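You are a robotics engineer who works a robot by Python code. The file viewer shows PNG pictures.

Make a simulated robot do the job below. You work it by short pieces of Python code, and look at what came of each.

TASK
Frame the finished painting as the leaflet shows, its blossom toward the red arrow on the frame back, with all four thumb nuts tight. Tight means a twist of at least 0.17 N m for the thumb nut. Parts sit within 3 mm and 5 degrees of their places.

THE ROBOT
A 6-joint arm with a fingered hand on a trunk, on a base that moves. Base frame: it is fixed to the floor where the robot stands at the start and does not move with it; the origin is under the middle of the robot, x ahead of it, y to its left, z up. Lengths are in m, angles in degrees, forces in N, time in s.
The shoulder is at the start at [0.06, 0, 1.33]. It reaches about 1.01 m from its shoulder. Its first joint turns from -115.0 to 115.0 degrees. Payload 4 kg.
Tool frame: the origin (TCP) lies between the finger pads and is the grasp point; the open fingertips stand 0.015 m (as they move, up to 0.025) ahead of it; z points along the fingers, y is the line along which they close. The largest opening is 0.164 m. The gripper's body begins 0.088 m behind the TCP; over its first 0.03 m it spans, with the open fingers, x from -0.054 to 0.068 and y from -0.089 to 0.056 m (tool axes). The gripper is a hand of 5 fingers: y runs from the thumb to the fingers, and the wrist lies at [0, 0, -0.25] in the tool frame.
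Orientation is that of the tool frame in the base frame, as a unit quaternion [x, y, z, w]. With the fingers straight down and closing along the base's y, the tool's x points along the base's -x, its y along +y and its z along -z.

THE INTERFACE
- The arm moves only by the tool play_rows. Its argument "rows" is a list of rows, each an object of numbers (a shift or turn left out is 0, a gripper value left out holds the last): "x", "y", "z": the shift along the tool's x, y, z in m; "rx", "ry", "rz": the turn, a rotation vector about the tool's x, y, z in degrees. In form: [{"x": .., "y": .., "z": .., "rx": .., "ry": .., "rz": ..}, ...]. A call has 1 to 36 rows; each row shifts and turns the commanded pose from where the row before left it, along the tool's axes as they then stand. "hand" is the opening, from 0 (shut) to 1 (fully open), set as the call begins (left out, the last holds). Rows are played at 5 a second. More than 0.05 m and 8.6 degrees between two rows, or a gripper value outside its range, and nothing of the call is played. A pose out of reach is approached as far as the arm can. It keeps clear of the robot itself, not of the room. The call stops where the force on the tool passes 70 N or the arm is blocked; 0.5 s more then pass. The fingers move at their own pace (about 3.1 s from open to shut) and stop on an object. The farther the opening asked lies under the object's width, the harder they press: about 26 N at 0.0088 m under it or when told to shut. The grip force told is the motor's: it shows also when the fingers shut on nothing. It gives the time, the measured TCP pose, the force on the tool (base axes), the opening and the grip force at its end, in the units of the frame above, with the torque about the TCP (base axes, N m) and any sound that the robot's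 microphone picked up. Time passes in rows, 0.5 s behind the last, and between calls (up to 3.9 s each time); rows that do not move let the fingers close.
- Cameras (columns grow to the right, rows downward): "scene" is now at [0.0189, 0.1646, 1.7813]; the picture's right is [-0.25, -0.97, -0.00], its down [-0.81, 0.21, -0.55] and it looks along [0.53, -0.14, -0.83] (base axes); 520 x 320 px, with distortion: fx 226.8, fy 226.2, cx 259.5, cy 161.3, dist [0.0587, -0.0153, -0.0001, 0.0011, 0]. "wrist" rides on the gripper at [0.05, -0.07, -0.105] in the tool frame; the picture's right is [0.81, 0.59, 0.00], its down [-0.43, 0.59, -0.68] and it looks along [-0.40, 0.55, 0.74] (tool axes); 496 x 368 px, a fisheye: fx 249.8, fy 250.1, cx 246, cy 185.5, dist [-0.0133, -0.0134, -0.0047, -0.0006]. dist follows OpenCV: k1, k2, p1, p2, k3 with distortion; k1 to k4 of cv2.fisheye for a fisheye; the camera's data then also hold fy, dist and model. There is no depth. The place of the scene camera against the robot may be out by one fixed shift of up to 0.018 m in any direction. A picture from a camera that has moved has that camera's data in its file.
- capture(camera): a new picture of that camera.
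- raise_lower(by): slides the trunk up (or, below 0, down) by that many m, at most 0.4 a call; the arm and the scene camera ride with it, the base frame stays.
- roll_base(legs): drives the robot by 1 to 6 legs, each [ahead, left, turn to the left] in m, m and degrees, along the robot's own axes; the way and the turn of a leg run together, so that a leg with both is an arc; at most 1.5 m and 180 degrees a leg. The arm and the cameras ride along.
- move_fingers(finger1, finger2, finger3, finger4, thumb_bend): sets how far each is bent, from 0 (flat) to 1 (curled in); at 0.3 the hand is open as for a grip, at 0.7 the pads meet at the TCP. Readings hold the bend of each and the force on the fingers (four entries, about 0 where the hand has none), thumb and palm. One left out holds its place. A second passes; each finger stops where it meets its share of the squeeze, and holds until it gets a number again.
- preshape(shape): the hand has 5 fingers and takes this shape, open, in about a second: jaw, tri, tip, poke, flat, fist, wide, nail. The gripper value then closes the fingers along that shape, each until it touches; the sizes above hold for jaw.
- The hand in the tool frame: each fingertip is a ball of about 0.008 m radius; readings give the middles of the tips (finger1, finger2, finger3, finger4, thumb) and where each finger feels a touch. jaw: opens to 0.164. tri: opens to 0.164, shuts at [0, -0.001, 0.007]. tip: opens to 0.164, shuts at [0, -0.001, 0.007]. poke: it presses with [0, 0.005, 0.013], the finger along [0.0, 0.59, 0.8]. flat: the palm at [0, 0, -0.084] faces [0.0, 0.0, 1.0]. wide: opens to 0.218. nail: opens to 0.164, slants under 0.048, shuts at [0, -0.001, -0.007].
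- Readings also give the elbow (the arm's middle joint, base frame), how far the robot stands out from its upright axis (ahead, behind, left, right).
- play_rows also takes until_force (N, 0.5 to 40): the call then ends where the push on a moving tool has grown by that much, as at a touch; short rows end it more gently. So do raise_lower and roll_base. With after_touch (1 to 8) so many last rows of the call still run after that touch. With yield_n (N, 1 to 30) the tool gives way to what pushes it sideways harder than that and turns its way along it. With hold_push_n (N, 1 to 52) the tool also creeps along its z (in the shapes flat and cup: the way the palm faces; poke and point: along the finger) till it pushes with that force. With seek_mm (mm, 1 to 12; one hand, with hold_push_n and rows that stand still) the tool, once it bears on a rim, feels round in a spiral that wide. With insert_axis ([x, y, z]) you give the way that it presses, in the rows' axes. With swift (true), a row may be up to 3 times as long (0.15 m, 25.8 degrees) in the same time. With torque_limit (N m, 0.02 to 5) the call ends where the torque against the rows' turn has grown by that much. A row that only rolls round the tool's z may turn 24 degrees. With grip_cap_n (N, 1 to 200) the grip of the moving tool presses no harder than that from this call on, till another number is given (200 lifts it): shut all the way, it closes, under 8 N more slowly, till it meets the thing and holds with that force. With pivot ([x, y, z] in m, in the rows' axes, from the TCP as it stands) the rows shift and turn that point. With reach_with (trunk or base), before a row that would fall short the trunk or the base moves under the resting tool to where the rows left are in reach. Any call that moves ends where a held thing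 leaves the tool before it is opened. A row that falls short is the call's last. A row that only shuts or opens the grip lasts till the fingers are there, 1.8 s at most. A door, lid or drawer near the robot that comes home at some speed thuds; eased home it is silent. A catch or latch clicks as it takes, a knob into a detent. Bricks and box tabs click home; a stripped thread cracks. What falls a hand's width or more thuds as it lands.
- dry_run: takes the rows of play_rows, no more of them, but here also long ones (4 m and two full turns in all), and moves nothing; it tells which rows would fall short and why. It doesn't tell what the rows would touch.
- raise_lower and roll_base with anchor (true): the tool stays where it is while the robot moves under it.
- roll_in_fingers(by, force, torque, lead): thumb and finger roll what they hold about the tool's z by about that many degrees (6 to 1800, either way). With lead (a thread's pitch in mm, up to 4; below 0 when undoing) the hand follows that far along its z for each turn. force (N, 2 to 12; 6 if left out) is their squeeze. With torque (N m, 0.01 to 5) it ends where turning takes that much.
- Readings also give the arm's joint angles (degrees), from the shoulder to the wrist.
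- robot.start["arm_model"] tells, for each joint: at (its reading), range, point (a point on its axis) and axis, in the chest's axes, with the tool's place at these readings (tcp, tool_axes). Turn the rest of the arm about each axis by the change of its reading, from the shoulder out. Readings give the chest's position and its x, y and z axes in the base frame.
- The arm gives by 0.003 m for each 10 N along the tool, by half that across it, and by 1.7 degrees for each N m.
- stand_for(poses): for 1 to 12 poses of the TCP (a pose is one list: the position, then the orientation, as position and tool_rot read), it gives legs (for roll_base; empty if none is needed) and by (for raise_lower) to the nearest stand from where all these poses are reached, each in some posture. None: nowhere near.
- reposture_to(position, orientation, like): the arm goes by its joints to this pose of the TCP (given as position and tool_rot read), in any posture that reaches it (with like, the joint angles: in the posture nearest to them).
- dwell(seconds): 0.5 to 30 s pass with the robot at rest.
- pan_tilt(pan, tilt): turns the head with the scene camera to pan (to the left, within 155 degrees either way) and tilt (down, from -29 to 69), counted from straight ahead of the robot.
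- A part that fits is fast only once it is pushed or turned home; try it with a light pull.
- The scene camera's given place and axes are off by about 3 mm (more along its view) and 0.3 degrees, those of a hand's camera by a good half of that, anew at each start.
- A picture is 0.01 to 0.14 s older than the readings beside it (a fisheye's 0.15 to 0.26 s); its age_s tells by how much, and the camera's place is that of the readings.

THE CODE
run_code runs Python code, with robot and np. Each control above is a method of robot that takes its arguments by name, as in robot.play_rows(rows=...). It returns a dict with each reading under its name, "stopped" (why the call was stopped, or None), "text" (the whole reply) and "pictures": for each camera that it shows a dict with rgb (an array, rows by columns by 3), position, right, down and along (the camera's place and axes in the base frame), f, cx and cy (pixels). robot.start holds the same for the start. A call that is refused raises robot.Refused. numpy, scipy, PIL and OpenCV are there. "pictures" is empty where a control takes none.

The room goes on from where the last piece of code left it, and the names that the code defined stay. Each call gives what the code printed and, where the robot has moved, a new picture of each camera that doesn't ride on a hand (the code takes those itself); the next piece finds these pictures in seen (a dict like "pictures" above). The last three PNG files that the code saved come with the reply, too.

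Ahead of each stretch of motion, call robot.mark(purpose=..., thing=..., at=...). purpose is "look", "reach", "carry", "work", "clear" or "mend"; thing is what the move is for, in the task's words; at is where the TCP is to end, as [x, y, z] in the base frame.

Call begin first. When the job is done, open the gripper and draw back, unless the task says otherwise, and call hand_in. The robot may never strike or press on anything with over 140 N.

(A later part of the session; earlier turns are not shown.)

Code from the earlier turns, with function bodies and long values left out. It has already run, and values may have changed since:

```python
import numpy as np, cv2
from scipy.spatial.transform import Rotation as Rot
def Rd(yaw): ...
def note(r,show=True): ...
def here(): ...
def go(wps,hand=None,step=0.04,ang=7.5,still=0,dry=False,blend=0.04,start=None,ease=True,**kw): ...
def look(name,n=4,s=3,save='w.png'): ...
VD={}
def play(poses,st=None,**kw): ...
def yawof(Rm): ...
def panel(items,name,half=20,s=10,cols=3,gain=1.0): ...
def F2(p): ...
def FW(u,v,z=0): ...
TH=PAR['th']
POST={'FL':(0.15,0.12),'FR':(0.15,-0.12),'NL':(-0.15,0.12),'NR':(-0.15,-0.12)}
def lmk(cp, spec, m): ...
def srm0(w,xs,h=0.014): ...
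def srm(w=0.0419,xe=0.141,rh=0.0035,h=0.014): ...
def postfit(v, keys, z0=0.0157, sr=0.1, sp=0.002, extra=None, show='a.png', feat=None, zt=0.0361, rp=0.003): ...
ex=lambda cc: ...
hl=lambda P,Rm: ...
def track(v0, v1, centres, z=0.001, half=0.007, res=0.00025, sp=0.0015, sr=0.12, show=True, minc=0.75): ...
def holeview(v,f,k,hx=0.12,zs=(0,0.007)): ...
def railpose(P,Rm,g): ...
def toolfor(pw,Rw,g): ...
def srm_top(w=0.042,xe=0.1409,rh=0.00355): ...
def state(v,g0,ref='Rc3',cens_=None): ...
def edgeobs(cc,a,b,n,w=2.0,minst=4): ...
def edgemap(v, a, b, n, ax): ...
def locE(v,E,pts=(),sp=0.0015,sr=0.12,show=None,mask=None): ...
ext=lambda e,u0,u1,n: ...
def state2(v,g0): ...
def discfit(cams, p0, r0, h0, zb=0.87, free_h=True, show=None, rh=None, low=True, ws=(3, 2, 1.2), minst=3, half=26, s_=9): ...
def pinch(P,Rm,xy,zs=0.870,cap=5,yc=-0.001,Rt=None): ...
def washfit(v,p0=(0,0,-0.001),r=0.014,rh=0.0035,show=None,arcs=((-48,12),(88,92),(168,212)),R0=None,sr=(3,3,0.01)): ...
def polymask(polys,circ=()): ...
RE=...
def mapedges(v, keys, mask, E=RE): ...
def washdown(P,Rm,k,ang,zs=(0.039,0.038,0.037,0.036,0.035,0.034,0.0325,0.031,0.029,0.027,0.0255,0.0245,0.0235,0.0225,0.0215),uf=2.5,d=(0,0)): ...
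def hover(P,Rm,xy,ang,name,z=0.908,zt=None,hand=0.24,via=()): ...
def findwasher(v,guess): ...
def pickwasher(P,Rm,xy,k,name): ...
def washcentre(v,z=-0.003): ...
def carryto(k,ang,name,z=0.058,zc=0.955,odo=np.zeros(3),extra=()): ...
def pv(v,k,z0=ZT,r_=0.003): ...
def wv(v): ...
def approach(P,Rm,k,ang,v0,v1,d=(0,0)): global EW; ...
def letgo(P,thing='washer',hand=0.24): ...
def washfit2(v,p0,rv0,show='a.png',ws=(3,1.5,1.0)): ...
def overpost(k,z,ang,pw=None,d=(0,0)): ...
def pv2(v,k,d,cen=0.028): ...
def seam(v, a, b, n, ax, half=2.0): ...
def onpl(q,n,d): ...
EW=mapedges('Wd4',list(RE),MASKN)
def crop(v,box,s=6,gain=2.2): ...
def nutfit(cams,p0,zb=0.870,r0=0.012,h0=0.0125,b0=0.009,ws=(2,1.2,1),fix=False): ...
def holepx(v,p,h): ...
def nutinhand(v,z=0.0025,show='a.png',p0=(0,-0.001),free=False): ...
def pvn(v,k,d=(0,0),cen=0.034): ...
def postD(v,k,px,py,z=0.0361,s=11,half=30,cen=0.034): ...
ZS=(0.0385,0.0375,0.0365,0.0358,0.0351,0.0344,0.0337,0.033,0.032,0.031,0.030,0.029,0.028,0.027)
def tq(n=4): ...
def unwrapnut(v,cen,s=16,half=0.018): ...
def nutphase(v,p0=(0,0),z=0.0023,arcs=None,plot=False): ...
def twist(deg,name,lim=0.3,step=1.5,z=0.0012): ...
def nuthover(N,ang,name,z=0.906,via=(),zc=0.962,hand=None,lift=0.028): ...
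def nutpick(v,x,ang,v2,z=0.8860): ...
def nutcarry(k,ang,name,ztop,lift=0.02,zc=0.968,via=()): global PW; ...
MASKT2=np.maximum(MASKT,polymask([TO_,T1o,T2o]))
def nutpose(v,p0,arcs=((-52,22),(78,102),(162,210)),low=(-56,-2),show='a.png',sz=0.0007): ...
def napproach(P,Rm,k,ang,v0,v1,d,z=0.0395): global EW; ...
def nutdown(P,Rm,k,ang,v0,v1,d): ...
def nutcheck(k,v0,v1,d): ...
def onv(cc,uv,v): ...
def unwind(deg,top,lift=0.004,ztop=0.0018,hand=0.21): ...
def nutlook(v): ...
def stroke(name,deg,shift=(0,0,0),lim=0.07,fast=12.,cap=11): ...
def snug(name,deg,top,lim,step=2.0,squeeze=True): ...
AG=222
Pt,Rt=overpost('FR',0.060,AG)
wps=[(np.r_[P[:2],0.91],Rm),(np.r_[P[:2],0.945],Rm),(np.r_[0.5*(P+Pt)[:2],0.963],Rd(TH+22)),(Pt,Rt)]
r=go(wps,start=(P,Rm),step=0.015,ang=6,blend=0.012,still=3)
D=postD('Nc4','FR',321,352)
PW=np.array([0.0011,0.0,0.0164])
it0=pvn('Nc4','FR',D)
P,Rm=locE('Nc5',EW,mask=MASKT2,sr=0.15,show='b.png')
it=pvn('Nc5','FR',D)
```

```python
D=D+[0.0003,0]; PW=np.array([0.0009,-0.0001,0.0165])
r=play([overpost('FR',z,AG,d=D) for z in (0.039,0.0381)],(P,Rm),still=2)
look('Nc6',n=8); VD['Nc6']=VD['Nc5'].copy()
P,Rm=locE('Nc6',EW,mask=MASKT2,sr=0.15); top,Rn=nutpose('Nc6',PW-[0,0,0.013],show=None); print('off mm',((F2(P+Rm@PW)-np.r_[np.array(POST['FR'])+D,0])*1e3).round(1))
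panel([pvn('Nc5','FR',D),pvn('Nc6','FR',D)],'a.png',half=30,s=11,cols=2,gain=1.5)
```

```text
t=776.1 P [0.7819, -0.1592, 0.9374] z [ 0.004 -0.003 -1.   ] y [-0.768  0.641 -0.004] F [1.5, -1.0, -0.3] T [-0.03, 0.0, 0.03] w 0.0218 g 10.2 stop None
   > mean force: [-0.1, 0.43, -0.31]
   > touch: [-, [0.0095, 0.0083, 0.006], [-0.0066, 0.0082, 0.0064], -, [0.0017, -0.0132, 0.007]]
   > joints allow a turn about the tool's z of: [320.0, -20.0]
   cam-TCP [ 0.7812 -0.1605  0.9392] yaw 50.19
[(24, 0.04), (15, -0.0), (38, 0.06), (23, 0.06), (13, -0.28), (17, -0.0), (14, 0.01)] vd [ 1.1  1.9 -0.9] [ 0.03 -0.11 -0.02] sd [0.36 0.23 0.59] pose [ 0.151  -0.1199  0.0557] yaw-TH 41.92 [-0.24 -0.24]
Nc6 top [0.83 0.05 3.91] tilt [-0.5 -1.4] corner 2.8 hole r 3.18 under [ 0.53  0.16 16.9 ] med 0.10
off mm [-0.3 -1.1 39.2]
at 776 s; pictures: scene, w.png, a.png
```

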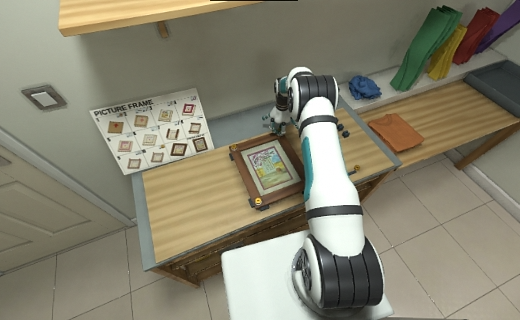

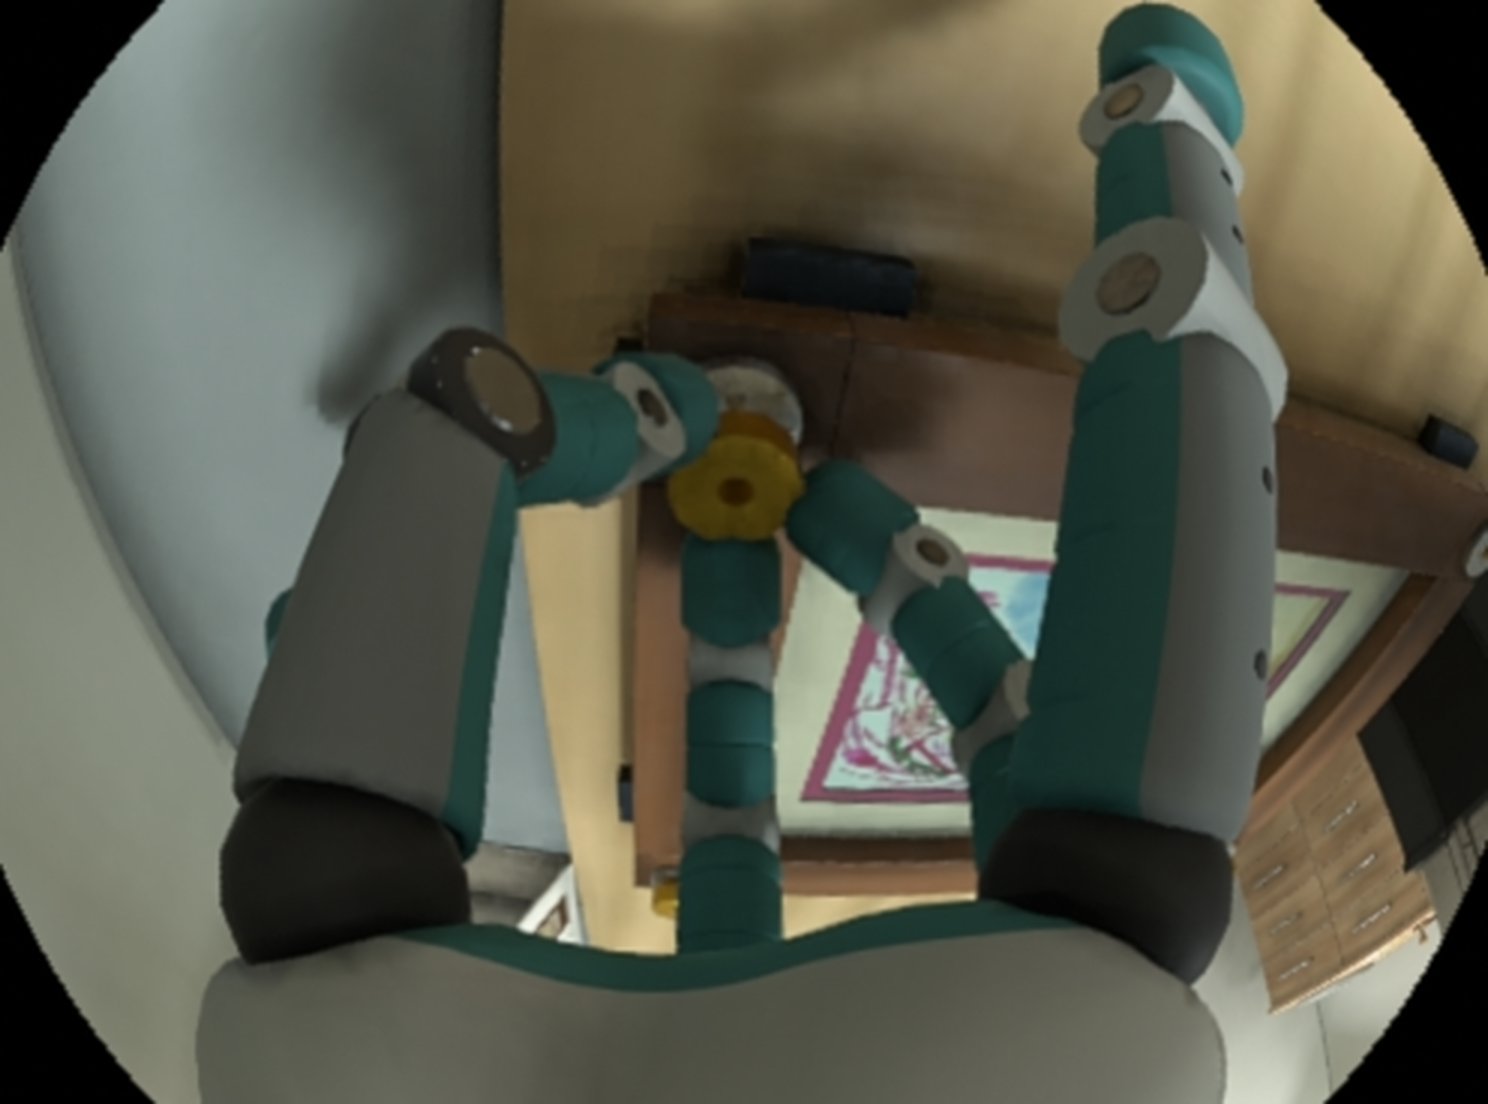

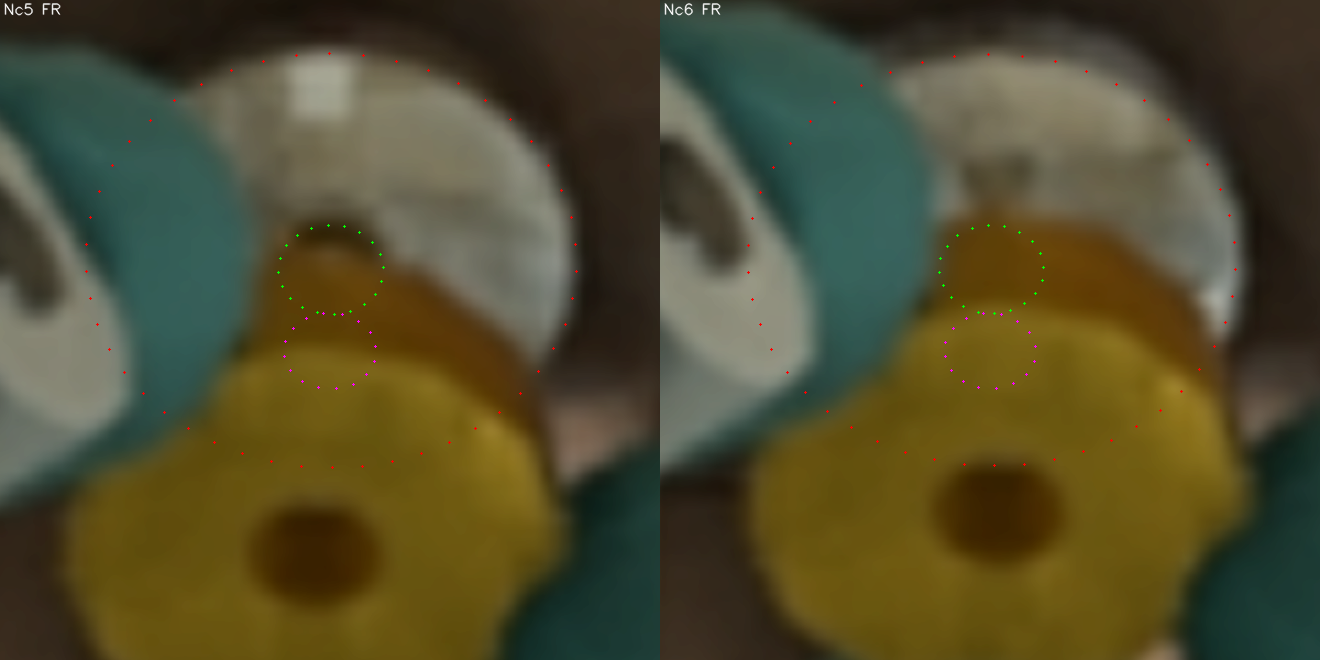

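```python
def nutdown2(P,Rm,k,v0,v1,d,gain=0.6):
    c0=F2(P+Rm@PW); e=(np.array(POST[k])+d-c0[:2])*gain
    poses=[(FW(*(c0[:2]+e),z)-Rm@PW,Rm) for z in ZS[:-2] if z<c0[2]-0.0004]
    r=play(poses,(P,Rm),until_force=2.8,still=1); print(r['finger forces'])
    look(v1,n=8); VD[v1]=VD[v0].copy()
    P,Rm=locE(v1,EW,mask=MASKT2,sr=0.15); top,Rn=nutpose(v1,PW-[0,0,0.013]); print('top in frame mm',((F2(P+Rm@top)-np.r_[np.array(POST[k])+d,0])*1e3).round(1)); return P,Rm,top
P,Rm,top=nutdown2(P,Rm,'FR','Nc6','Nc7',D)
```

```text
t=778.7 P [0.7823, -0.1586, 0.9302] z [ 0.004 -0.003 -1.   ] y [-0.768  0.641 -0.004] F [0.4, 2.6, -0.7] T [-0.02, -0.06, 0.0] w 0.0199 g 9.8 stop stopped in row 10: the force on the tool changed by as much as was asked; the commanded pose now lies on the row's line, as far along as the tool got
   > touch: [-, [0.008, 0.0107, 0.0048], [-0.006, 0.0078, 0.0051], -, [0.0013, -0.0122, 0.0047]]
   > joints allow a turn about the tool's z of: [320.0, -20.0]
   > stopped in row 10: the force on the tool changed by as much as was asked; the commanded pose now lies on the row's line, as far along as the tool got
   cam-TCP [ 0.782  -0.1584  0.931 ] yaw 50.17
[0.1, 5.0, 2.4, 0.0, 5.8, 0.0]
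[(24, 0.05), (16, -0.06), (39, 0.03), (25, 0.12), (13, -0.23), (8, 0.02), (13, 0.09)] vd [ 0.2  2.  -1.1] [-0.03 -0.04  0.09] sd [0.34 0.24 0.58] pose [ 0.151  -0.1178  0.0473] yaw-TH 42.02 [-0.24 -0.24]
Nc7 top [0.97 0.55 3.99] tilt [ 1.4 -1.7] corner 9.3 hole r 3.25 under [ 0.6   0.24 16.98] med 0.14
top in frame mm [-0.9  1.5 43.3]
at 779 s; pictures: scene, w.png, a.png
```

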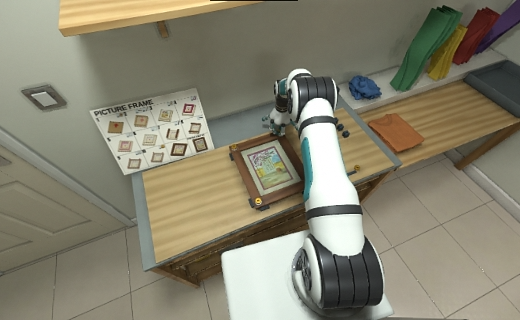

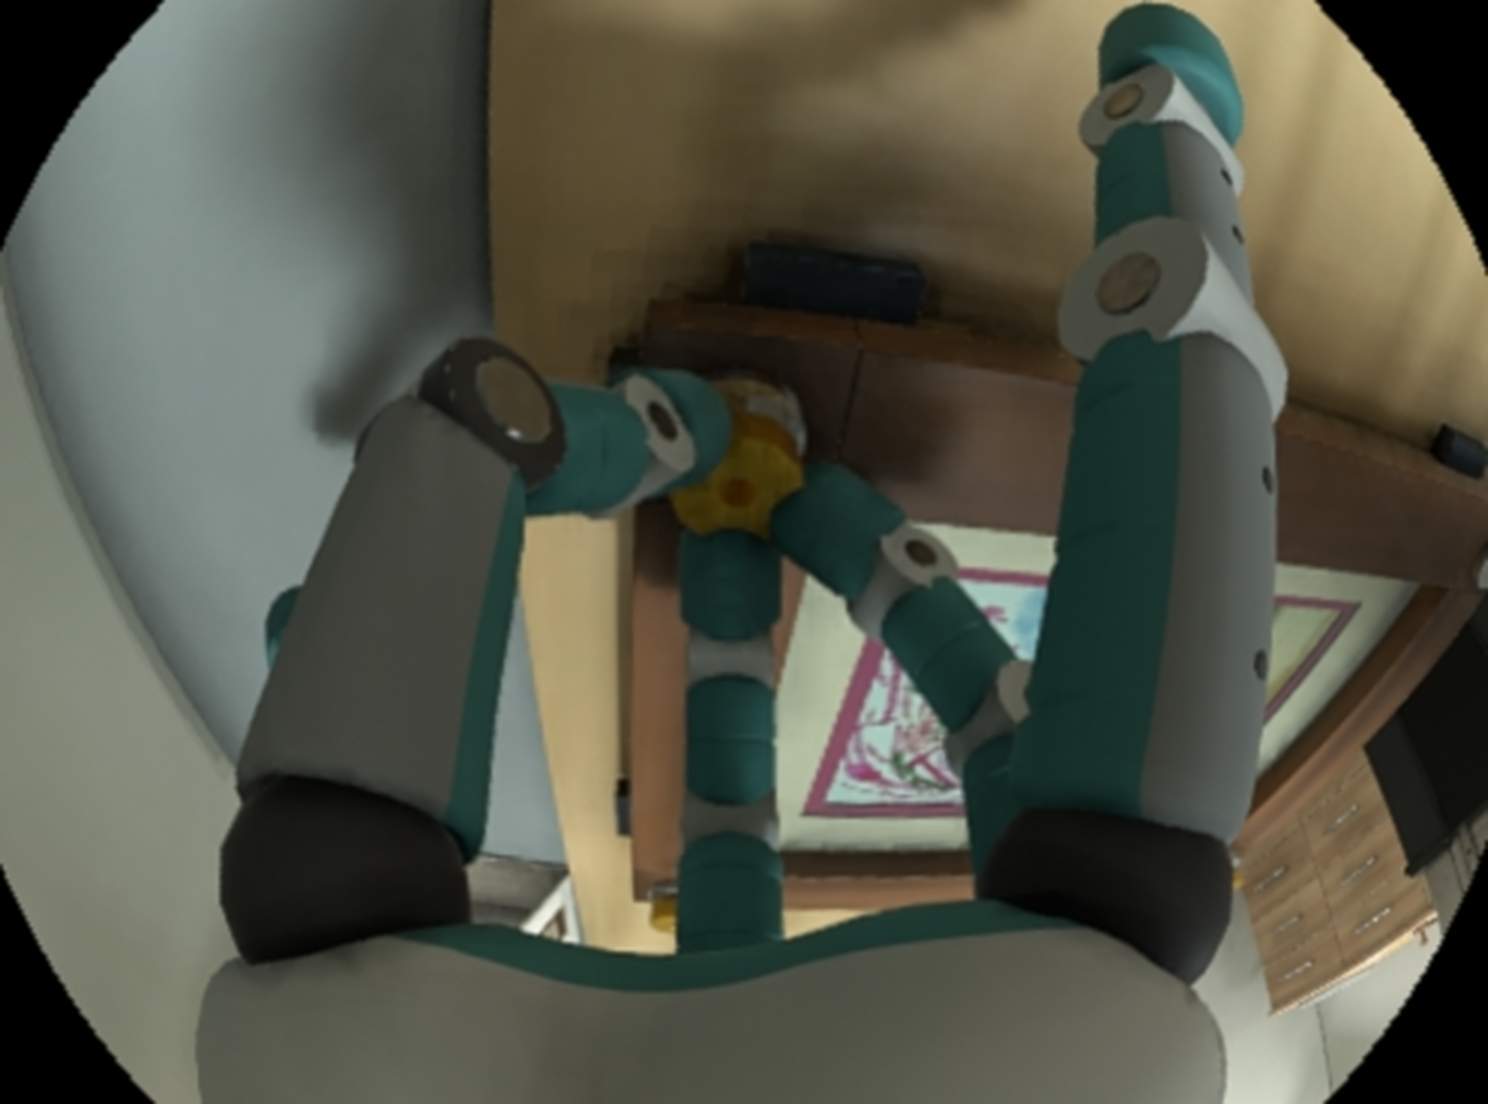

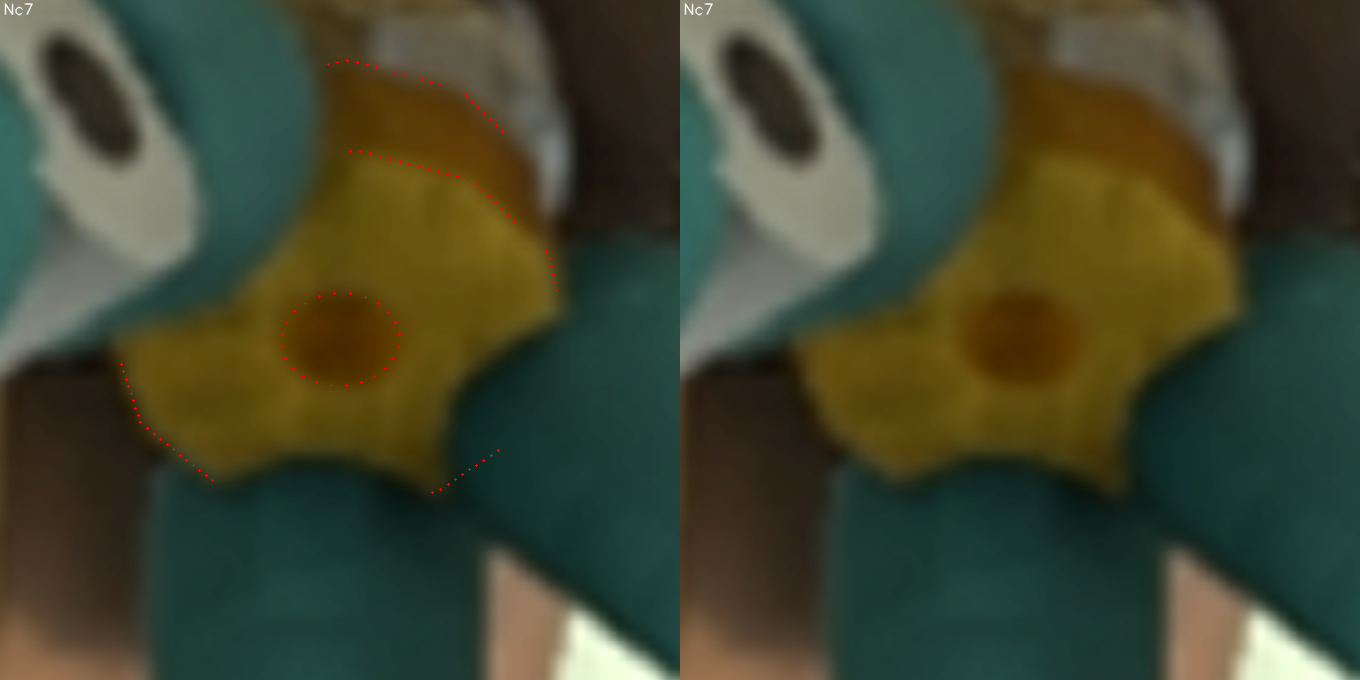

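```python
robot.mark(purpose='work',thing='thumb nut',at=[float(a) for a in FW(*POST['FR'],0.043)])
r=note(robot.play_rows(rows=[dict(x=0.0),dict(x=0.0),dict(x=0.0005,z=0.0012),dict(x=0.0)],hand=0.195))
top=nutlook('Nc8'); VD['Nc8']=VD['Nc7'].copy(); P,Rm=locE('Nc8',EW,mask=MASKT2,sr=0.15); print('top in frame mm',((F2(P+Rm@top)-np.r_[np.array(POST['FR'])+D,0])*1e3).round(1))
```

```text
t=780.5 P [0.7826, -0.1598, 0.9278] z [ 0.004 -0.003 -1.   ] y [-0.768  0.641 -0.004] F [-1.0, 1.7, 0.7] T [-0.02, 0.02, 0.01] w 0.0314 g 0.0 stop None
   > joints allow a turn about the tool's z of: [320.0, -20.0]
Nc8 top [0.66 1.53 2.96] tilt [-0.  -1.3] corner 8.2 hole r 3.20 under [ 0.36  1.54 15.96] med 0.16
Nc8 n 98 centre [0.8 1.5] flats 24.9 corner in tool 2.8 in frame 9.1 med 0.11 mm hand yaw 41.9
[(24, 0.05), (16, -0.02), (39, 0.0), (24, 0.09), (13, -0.25), (7, 0.03), (13, 0.05)] vd [1.  2.9 1.4] [ 0.02 -0.06  0.09] sd [0.32 0.22 0.58] pose [ 0.1516 -0.1192  0.0466] yaw-TH 42.03 [-0.13 -0.11]
top in frame mm [-0.7  1.1 43.6]
at 781 s; pictures: scene, w.png, a.png
```

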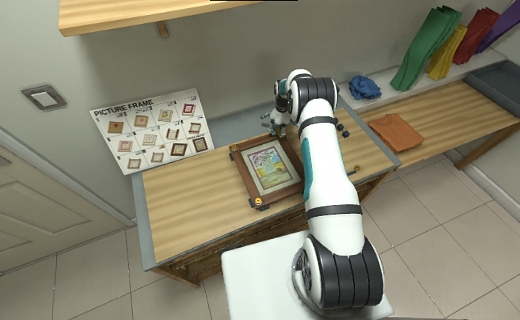

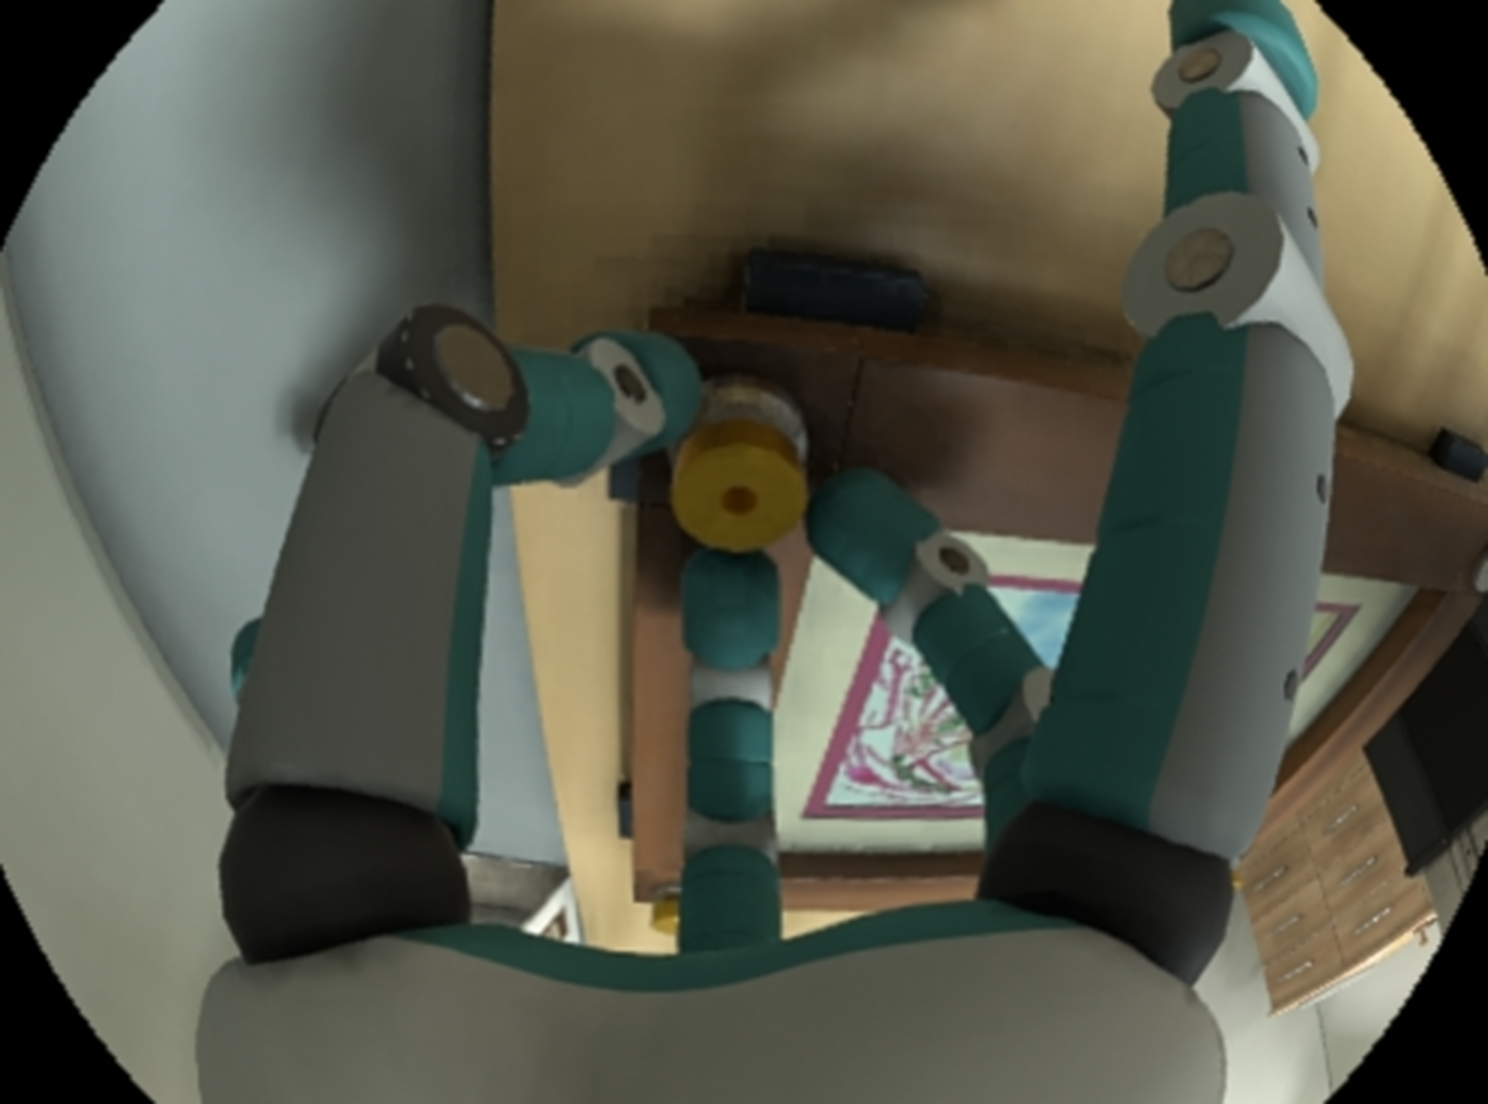

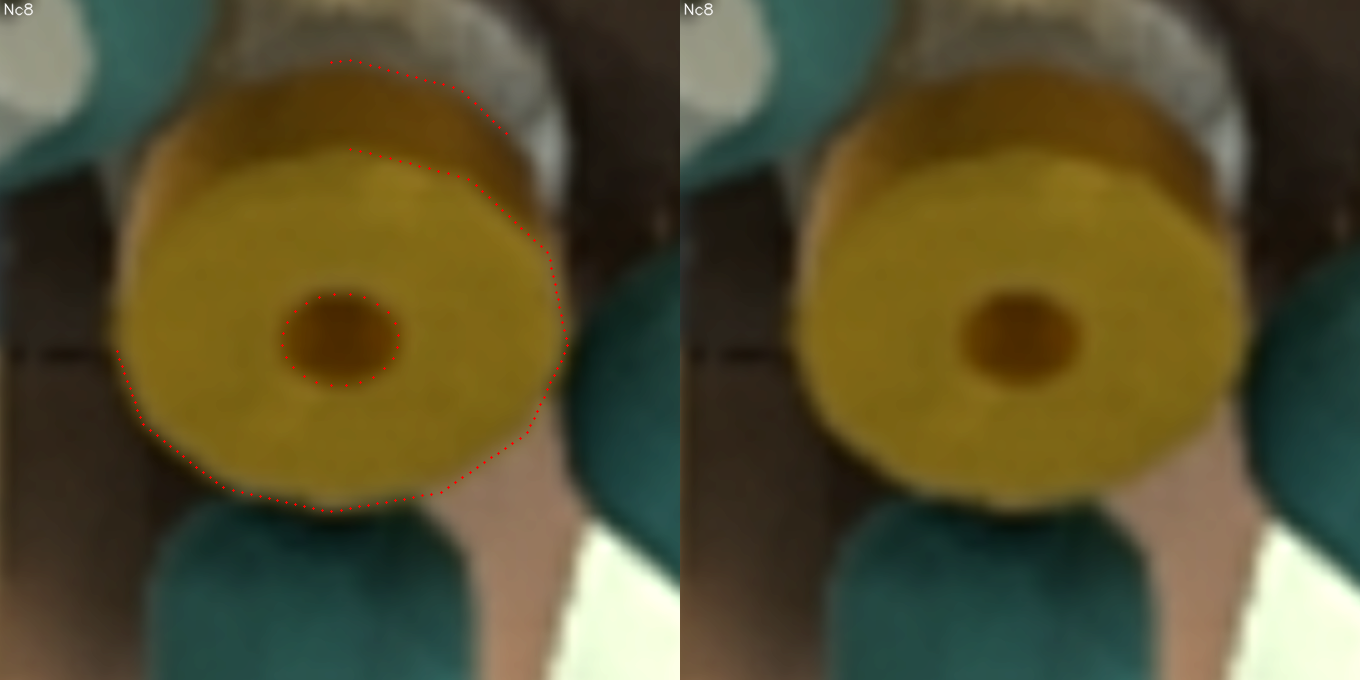

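```python
def stroke1(name,deg,shift,cap=11):
    r=note(robot.play_rows(rows=[dict(x=float(shift[0]),y=float(shift[1]),z=float(shift[2])),dict(x=0.0),dict(x=0.0)],hand=0.0,grip_cap_n=cap)); print(r['finger forces'],r['fingertips'])
    y0=yawof(Rot.from_quat(r['tool_rot']).as_matrix()); n=36
    r=note(robot.play_rows(rows=[dict(rz=deg/n,z=0.0011/n)]*n,torque_limit=0.07)); print(r['finger forces'],r['fingertips'],'turned',(y0-yawof(Rot.from_quat(r['tool_rot']).as_matrix()))%360)
    look(name,n=6); VD[name]=np.zeros(6); top,Rn=nutpose(name,np.array([0,0,0.002])); return r,top
r,top=stroke1('Nc9',306,(0.0005,0.001,0.0009))
```

```text
t=781.6 P [0.7813, -0.1601, 0.9274] z [ 0.004 -0.003 -1.   ] y [-0.768  0.641 -0.004] F [1.5, 0.0, 1.0] T [0.01, 0.03, 0.0] w 0.0187 g 7.6 stop None
   > mean force: [0.09, 0.14, 0.49]
   > touch: [-, [0.0084, 0.0095, 0.0065], [-0.0067, 0.0088, 0.0067], -, [0.0013, -0.0122, 0.0072]]
   > joints allow a turn about the tool's z of: [320.0, -20.0]
[0.1, 4.8, 4.0, 0.1, 8.2, 0.0] [[0.1093, -0.0356, -0.0062], [0.0105, 0.014, 0.0071], [-0.0099, 0.0143, 0.0071], [-0.1106, -0.0359, -0.0079], [0.0009, -0.0181, 0.0068]]
t=789.3 P [0.7817, -0.1602, 0.9271] z [-0.002 -0.003 -1.   ] y [-0.97  -0.243  0.003] F [0.7, 0.3, 0.8] T [0.03, -0.03, 0.03] w 0.0177 g 11.2 stop None
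   > touch: [-, [0.0082, 0.0095, 0.0066], [-0.0071, 0.0097, 0.0063], -, [0.0012, -0.0117, 0.0072]]
   > joints allow a turn about the tool's z of: [10.0, -320.0]
[0.0, 7.3, 5.4, 0.0, 11.9, 0.0] [[0.0968, -0.032, 0.002], [0.0105, 0.014, 0.0071], [-0.0098, 0.0148, 0.0059], [-0.089, -0.0299, 0.0053], [-0.0003, -0.0168, 0.0079]] turned 306.09915366400713
Nc9 top [-0.58  0.94  2.75] tilt [-1.1 -0.3] corner 5.9 hole r 3.32 under [-0.66  1.19 15.75] med 0.12
at 789 s; pictures: scene, w.png, a.png
```

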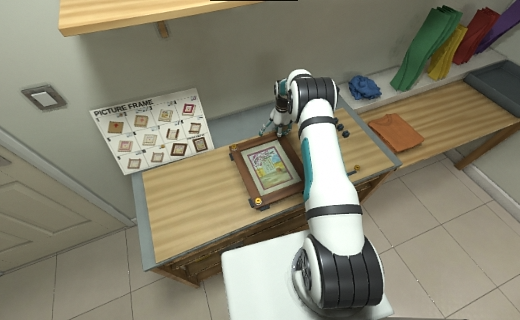

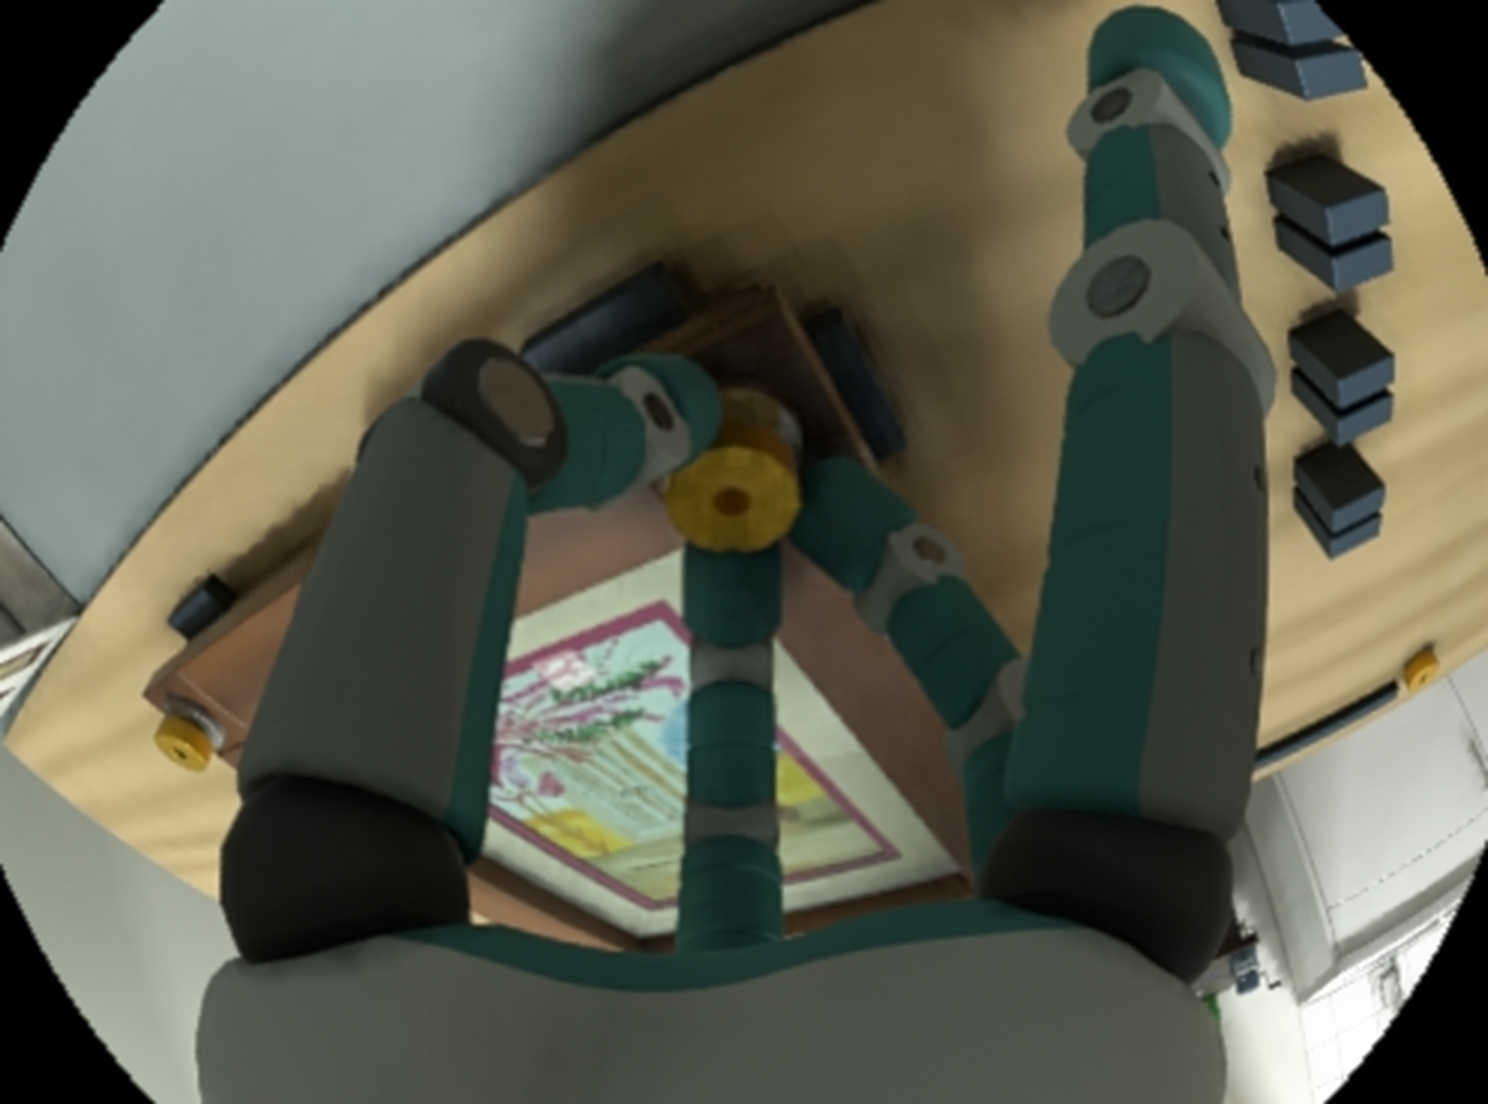

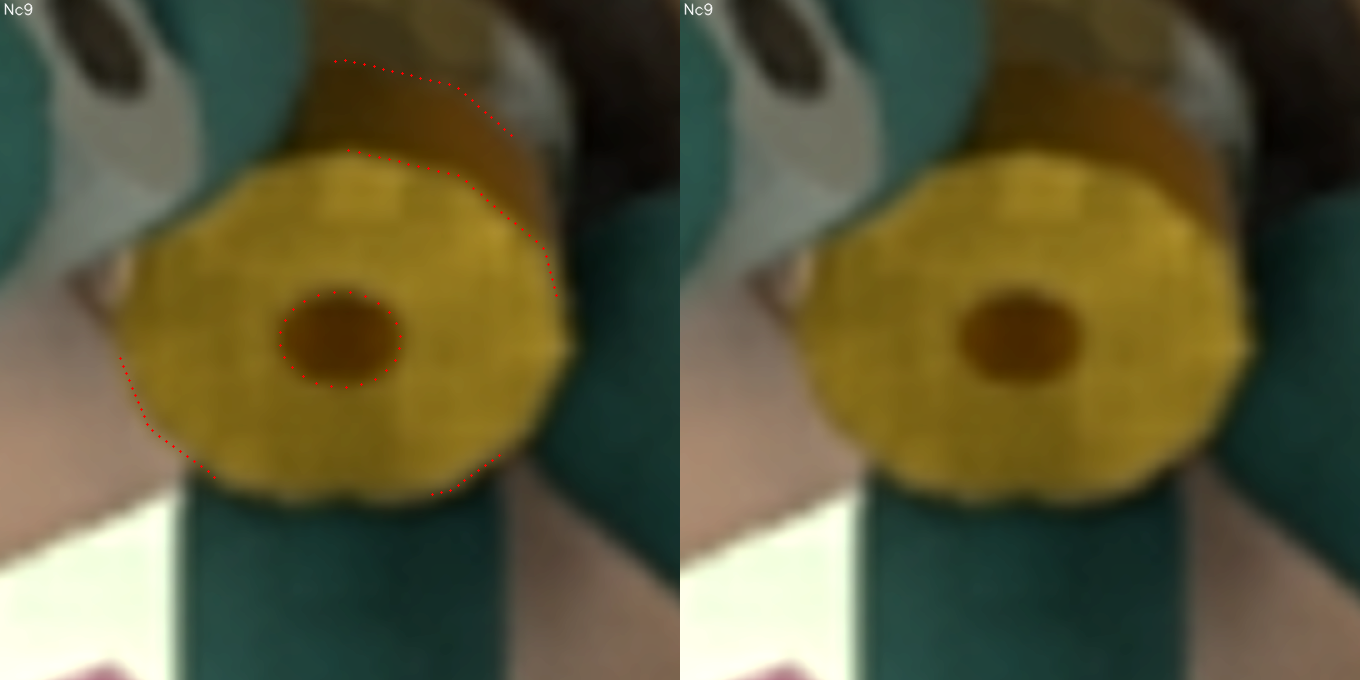

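```python
def back(deg,hand=0.205):
    n=int(np.ceil((deg-24)/23.5)); s=(deg-24)/n
    return note(robot.play_rows(rows=[dict(x=0.0)]*2+[dict(rz=-12.0)]+[dict(rz=-s)]*n+[dict(rz=-12.0),dict(x=0.0)],hand=hand),False)
def cycle(tag,i,deg_back,deg_fwd,fast=14.):
    r=back(deg_back); print('back',r['stopped'],r['ft_force'],r['position'])
    v='%s%do'%(tag,i); look(v,n=4,save='b.png'); VD[v]=np.zeros(6); top,Rn=nutpose(v,np.array([0,0,0.0025]),arcs=((-52,215),),sz=0.001,show=None)
    e=top[:2]-[0,0.0005]
    if r['stopped'] or np.linalg.norm(e)>0.0035 or not -0.0005<top[2]<0.0052: print('CHECK'); return None,top
    e=e*0.7 if np.linalg.norm(e)>0.0008 else e*0
    return stroke('%s%d'%(tag,i),deg_fwd,(e[0],e[1],float(np.clip(top[2]-0.002,0,0.0015))),fast=fast)
TOT=306
for i,(db,df) in enumerate([(310,312),(312,312),(312,312)]):
    r,top=cycle('Ncs',i,db,df)
    if r is None or r['stopped']: break
    TOT+=df
print('total',TOT)
```

```text
back None [0.2, -0.1, -0.2] [0.7822, -0.1593, 0.9267]
Ncs0o top [-0.68  0.67  3.14] tilt [-0.5 -2.1] corner 18.8 hole r 3.20 under [-1.15  0.79 16.13] med 0.16
t=795.0 P [0.7812, -0.1597, 0.926] z [ 0.004 -0.007 -1.   ] y [-0.812  0.584 -0.007] F [-0.1, -0.3, -0.5] T [-0.01, 0.02, 0.01] w 0.0205 g 7.7 stop None
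   > mean force: [-0.99, 0.29, 0.24]
   > touch: [-, [0.0093, 0.0094, 0.0074], [-0.008, 0.0085, 0.0066], -, [0.0006, -0.0134, 0.0065]]
   > joints allow a turn about the tool's z of: [320.0, -10.0]
[0.0, 3.6, 2.6, 0.0, 5.3, 0.0] [[0.1119, -0.0357, -0.0095], [0.0109, 0.0149, 0.0077], [-0.0106, 0.0142, 0.0068], [-0.1118, -0.0353, -0.01], [-0.0004, -0.0179, 0.0073]]
t=800.2 P [0.7809, -0.1609, 0.9254] z [-0.004 -0.005 -1.   ] y [-0.979 -0.204  0.005] F [0.1, -2.4, -0.4] T [-0.04, -0.03, 0.0] w 0.0193 g 10.7 stop None
   > touch: [-, [0.0069, 0.0085, 0.0061], [-0.0076, 0.0089, 0.0065], -, [-0.0015, -0.013, 0.0048]]
   > joints allow a turn about the tool's z of: [10.0, -330.0]
[0.0, 4.8, 6.4, 0.0, 8.8, 0.0] [[0.0887, -0.0293, 0.0046], [0.0104, 0.0143, 0.0059], [-0.0106, 0.0142, 0.0068], [-0.089, -0.0286, 0.0045], [0.0, -0.0164, 0.006]] turned 312.4884617722079
Ncs0 top [-1.38  0.5   1.73] tilt [-0.5 -0.3] corner 10.5 hole r 3.24 under [-1.46  0.61 14.73] med 0.12
back None [-0.6, 0.4, 0.2] [0.7813, -0.1599, 0.9258]
Ncs1o top [-0.39  0.36  2.19] tilt [ 0.7 -1.9] corner 21.2 hole r 3.25 under [-0.82  0.2  15.18] med 0.10
t=806.7 P [0.7814, -0.1596, 0.9254] z [ 0.003 -0.005 -1.   ] y [-0.806  0.591 -0.005] F [-0.1, -2.0, 0.5] T [0.0, 0.02, 0.0] w 0.0204 g 11.0 stop None
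   > mean force: [0.45, -0.89, 0.07]
   > touch: [-, [0.0068, 0.0084, 0.0073], [-0.0082, 0.0102, 0.0061], -, [-0.0016, -0.0131, 0.0061]]
   > joints allow a turn about the tool's z of: [320.0, -10.0]
[0.0, 5.3, 5.8, 0.0, 9.7, 0.0] [[0.0966, -0.0309, 0.0021], [0.0097, 0.0143, 0.0068], [-0.0106, 0.0146, 0.0061], [-0.0953, -0.0311, 0.0013], [-0.0001, -0.0181, 0.0057]]
t=812.7 P [0.7822, -0.161, 0.925] z [ 0.002 -0.004 -1.   ] y [-0.978 -0.209 -0.001] F [0.1, -1.2, -2.3] T [-0.01, -0.03, 0.0] w 0.0211 g 10.9 stop None
   > touch: [-, [0.0077, 0.011, 0.0055], [-0.0057, 0.0115, 0.0059], -, [-0.0007, -0.0115, 0.0066]]
   > joints allow a turn about the tool's z of: [10.0, -330.0]
[0.0, 5.9, 5.5, 0.1, 8.3, 0.0] [[0.0964, -0.0324, 0.0018], [0.0104, 0.0142, 0.0055], [-0.0106, 0.0146, 0.0061], [-0.0887, -0.0293, 0.0052], [-0.0004, -0.0172, 0.0065]] turned 311.6547027055099
Ncs1 top [-0.88  1.33  2.72] tilt [-0.9 -0.5] corner 17.3 hole r 3.34 under [-0.98  1.54 15.72] med 0.11
back None [-0.2, 0.7, -0.7] [0.782, -0.1587, 0.9276]
Ncs2o top [-0.6   0.67  3.92] tilt [ 1.4 -2.5] corner 29.5 hole r 3.21 under [-1.18  0.35 16.9 ] med 0.13
t=818.8 P [0.7809, -0.1607, 0.9256] z [ 0.  0. -1.] y [-0.809  0.588  0.   ] F [0.5, 0.5, 0.1] T [0.04, 0.03, -0.01] w 0.0214 g 5.8 stop None
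   > mean force: [-0.33, -0.04, 0.1]
   > touch: [-, [0.0056, 0.0095, 0.0076], [-0.0068, 0.0095, 0.0071], -, [-0.0014, -0.012, 0.0067]]
   > joints allow a turn about the tool's z of: [320.0, -10.0]
[0.0, 1.1, 1.1, 0.0, 1.8, 0.1] [[0.109, -0.0344, -0.0072], [0.0111, 0.0141, 0.0069], [-0.0124, 0.0164, 0.0067], [-0.1121, -0.0369, -0.0098], [0.0005, -0.0188, 0.0062]]
t=824.6 P [0.7807, -0.1603, 0.9239] z [ 0.002 -0.004 -1.   ] y [-0.978 -0.208 -0.001] F [-0.1, -1.1, -2.3] T [0.0, -0.02, 0.0] w 0.0215 g 10.5 stop None
   > touch: [-, [0.0066, 0.0102, 0.0054], [-0.0063, 0.0113, 0.0057], -, [0.0001, -0.0106, 0.0056]]
   > joints allow a turn about the tool's z of: [10.0, -330.0]
[0.0, 5.7, 5.2, 0.0, 8.0, 0.0] [[0.0888, -0.0297, 0.0053], [0.0094, 0.0137, 0.0073], [-0.0111, 0.0149, 0.0069], [-0.0895, -0.03, 0.0047], [0.0003, -0.0174, 0.0054]] turned 311.98341796796996
Ncs2 top [-1.46  1.15  2.09] tilt [-0.6 -0.4] corner 28.7 hole r 3.29 under [-1.54  1.3  15.09] med 0.12
total 1242
at 825 s; pictures: scene, b.png, w.png, a.png
```

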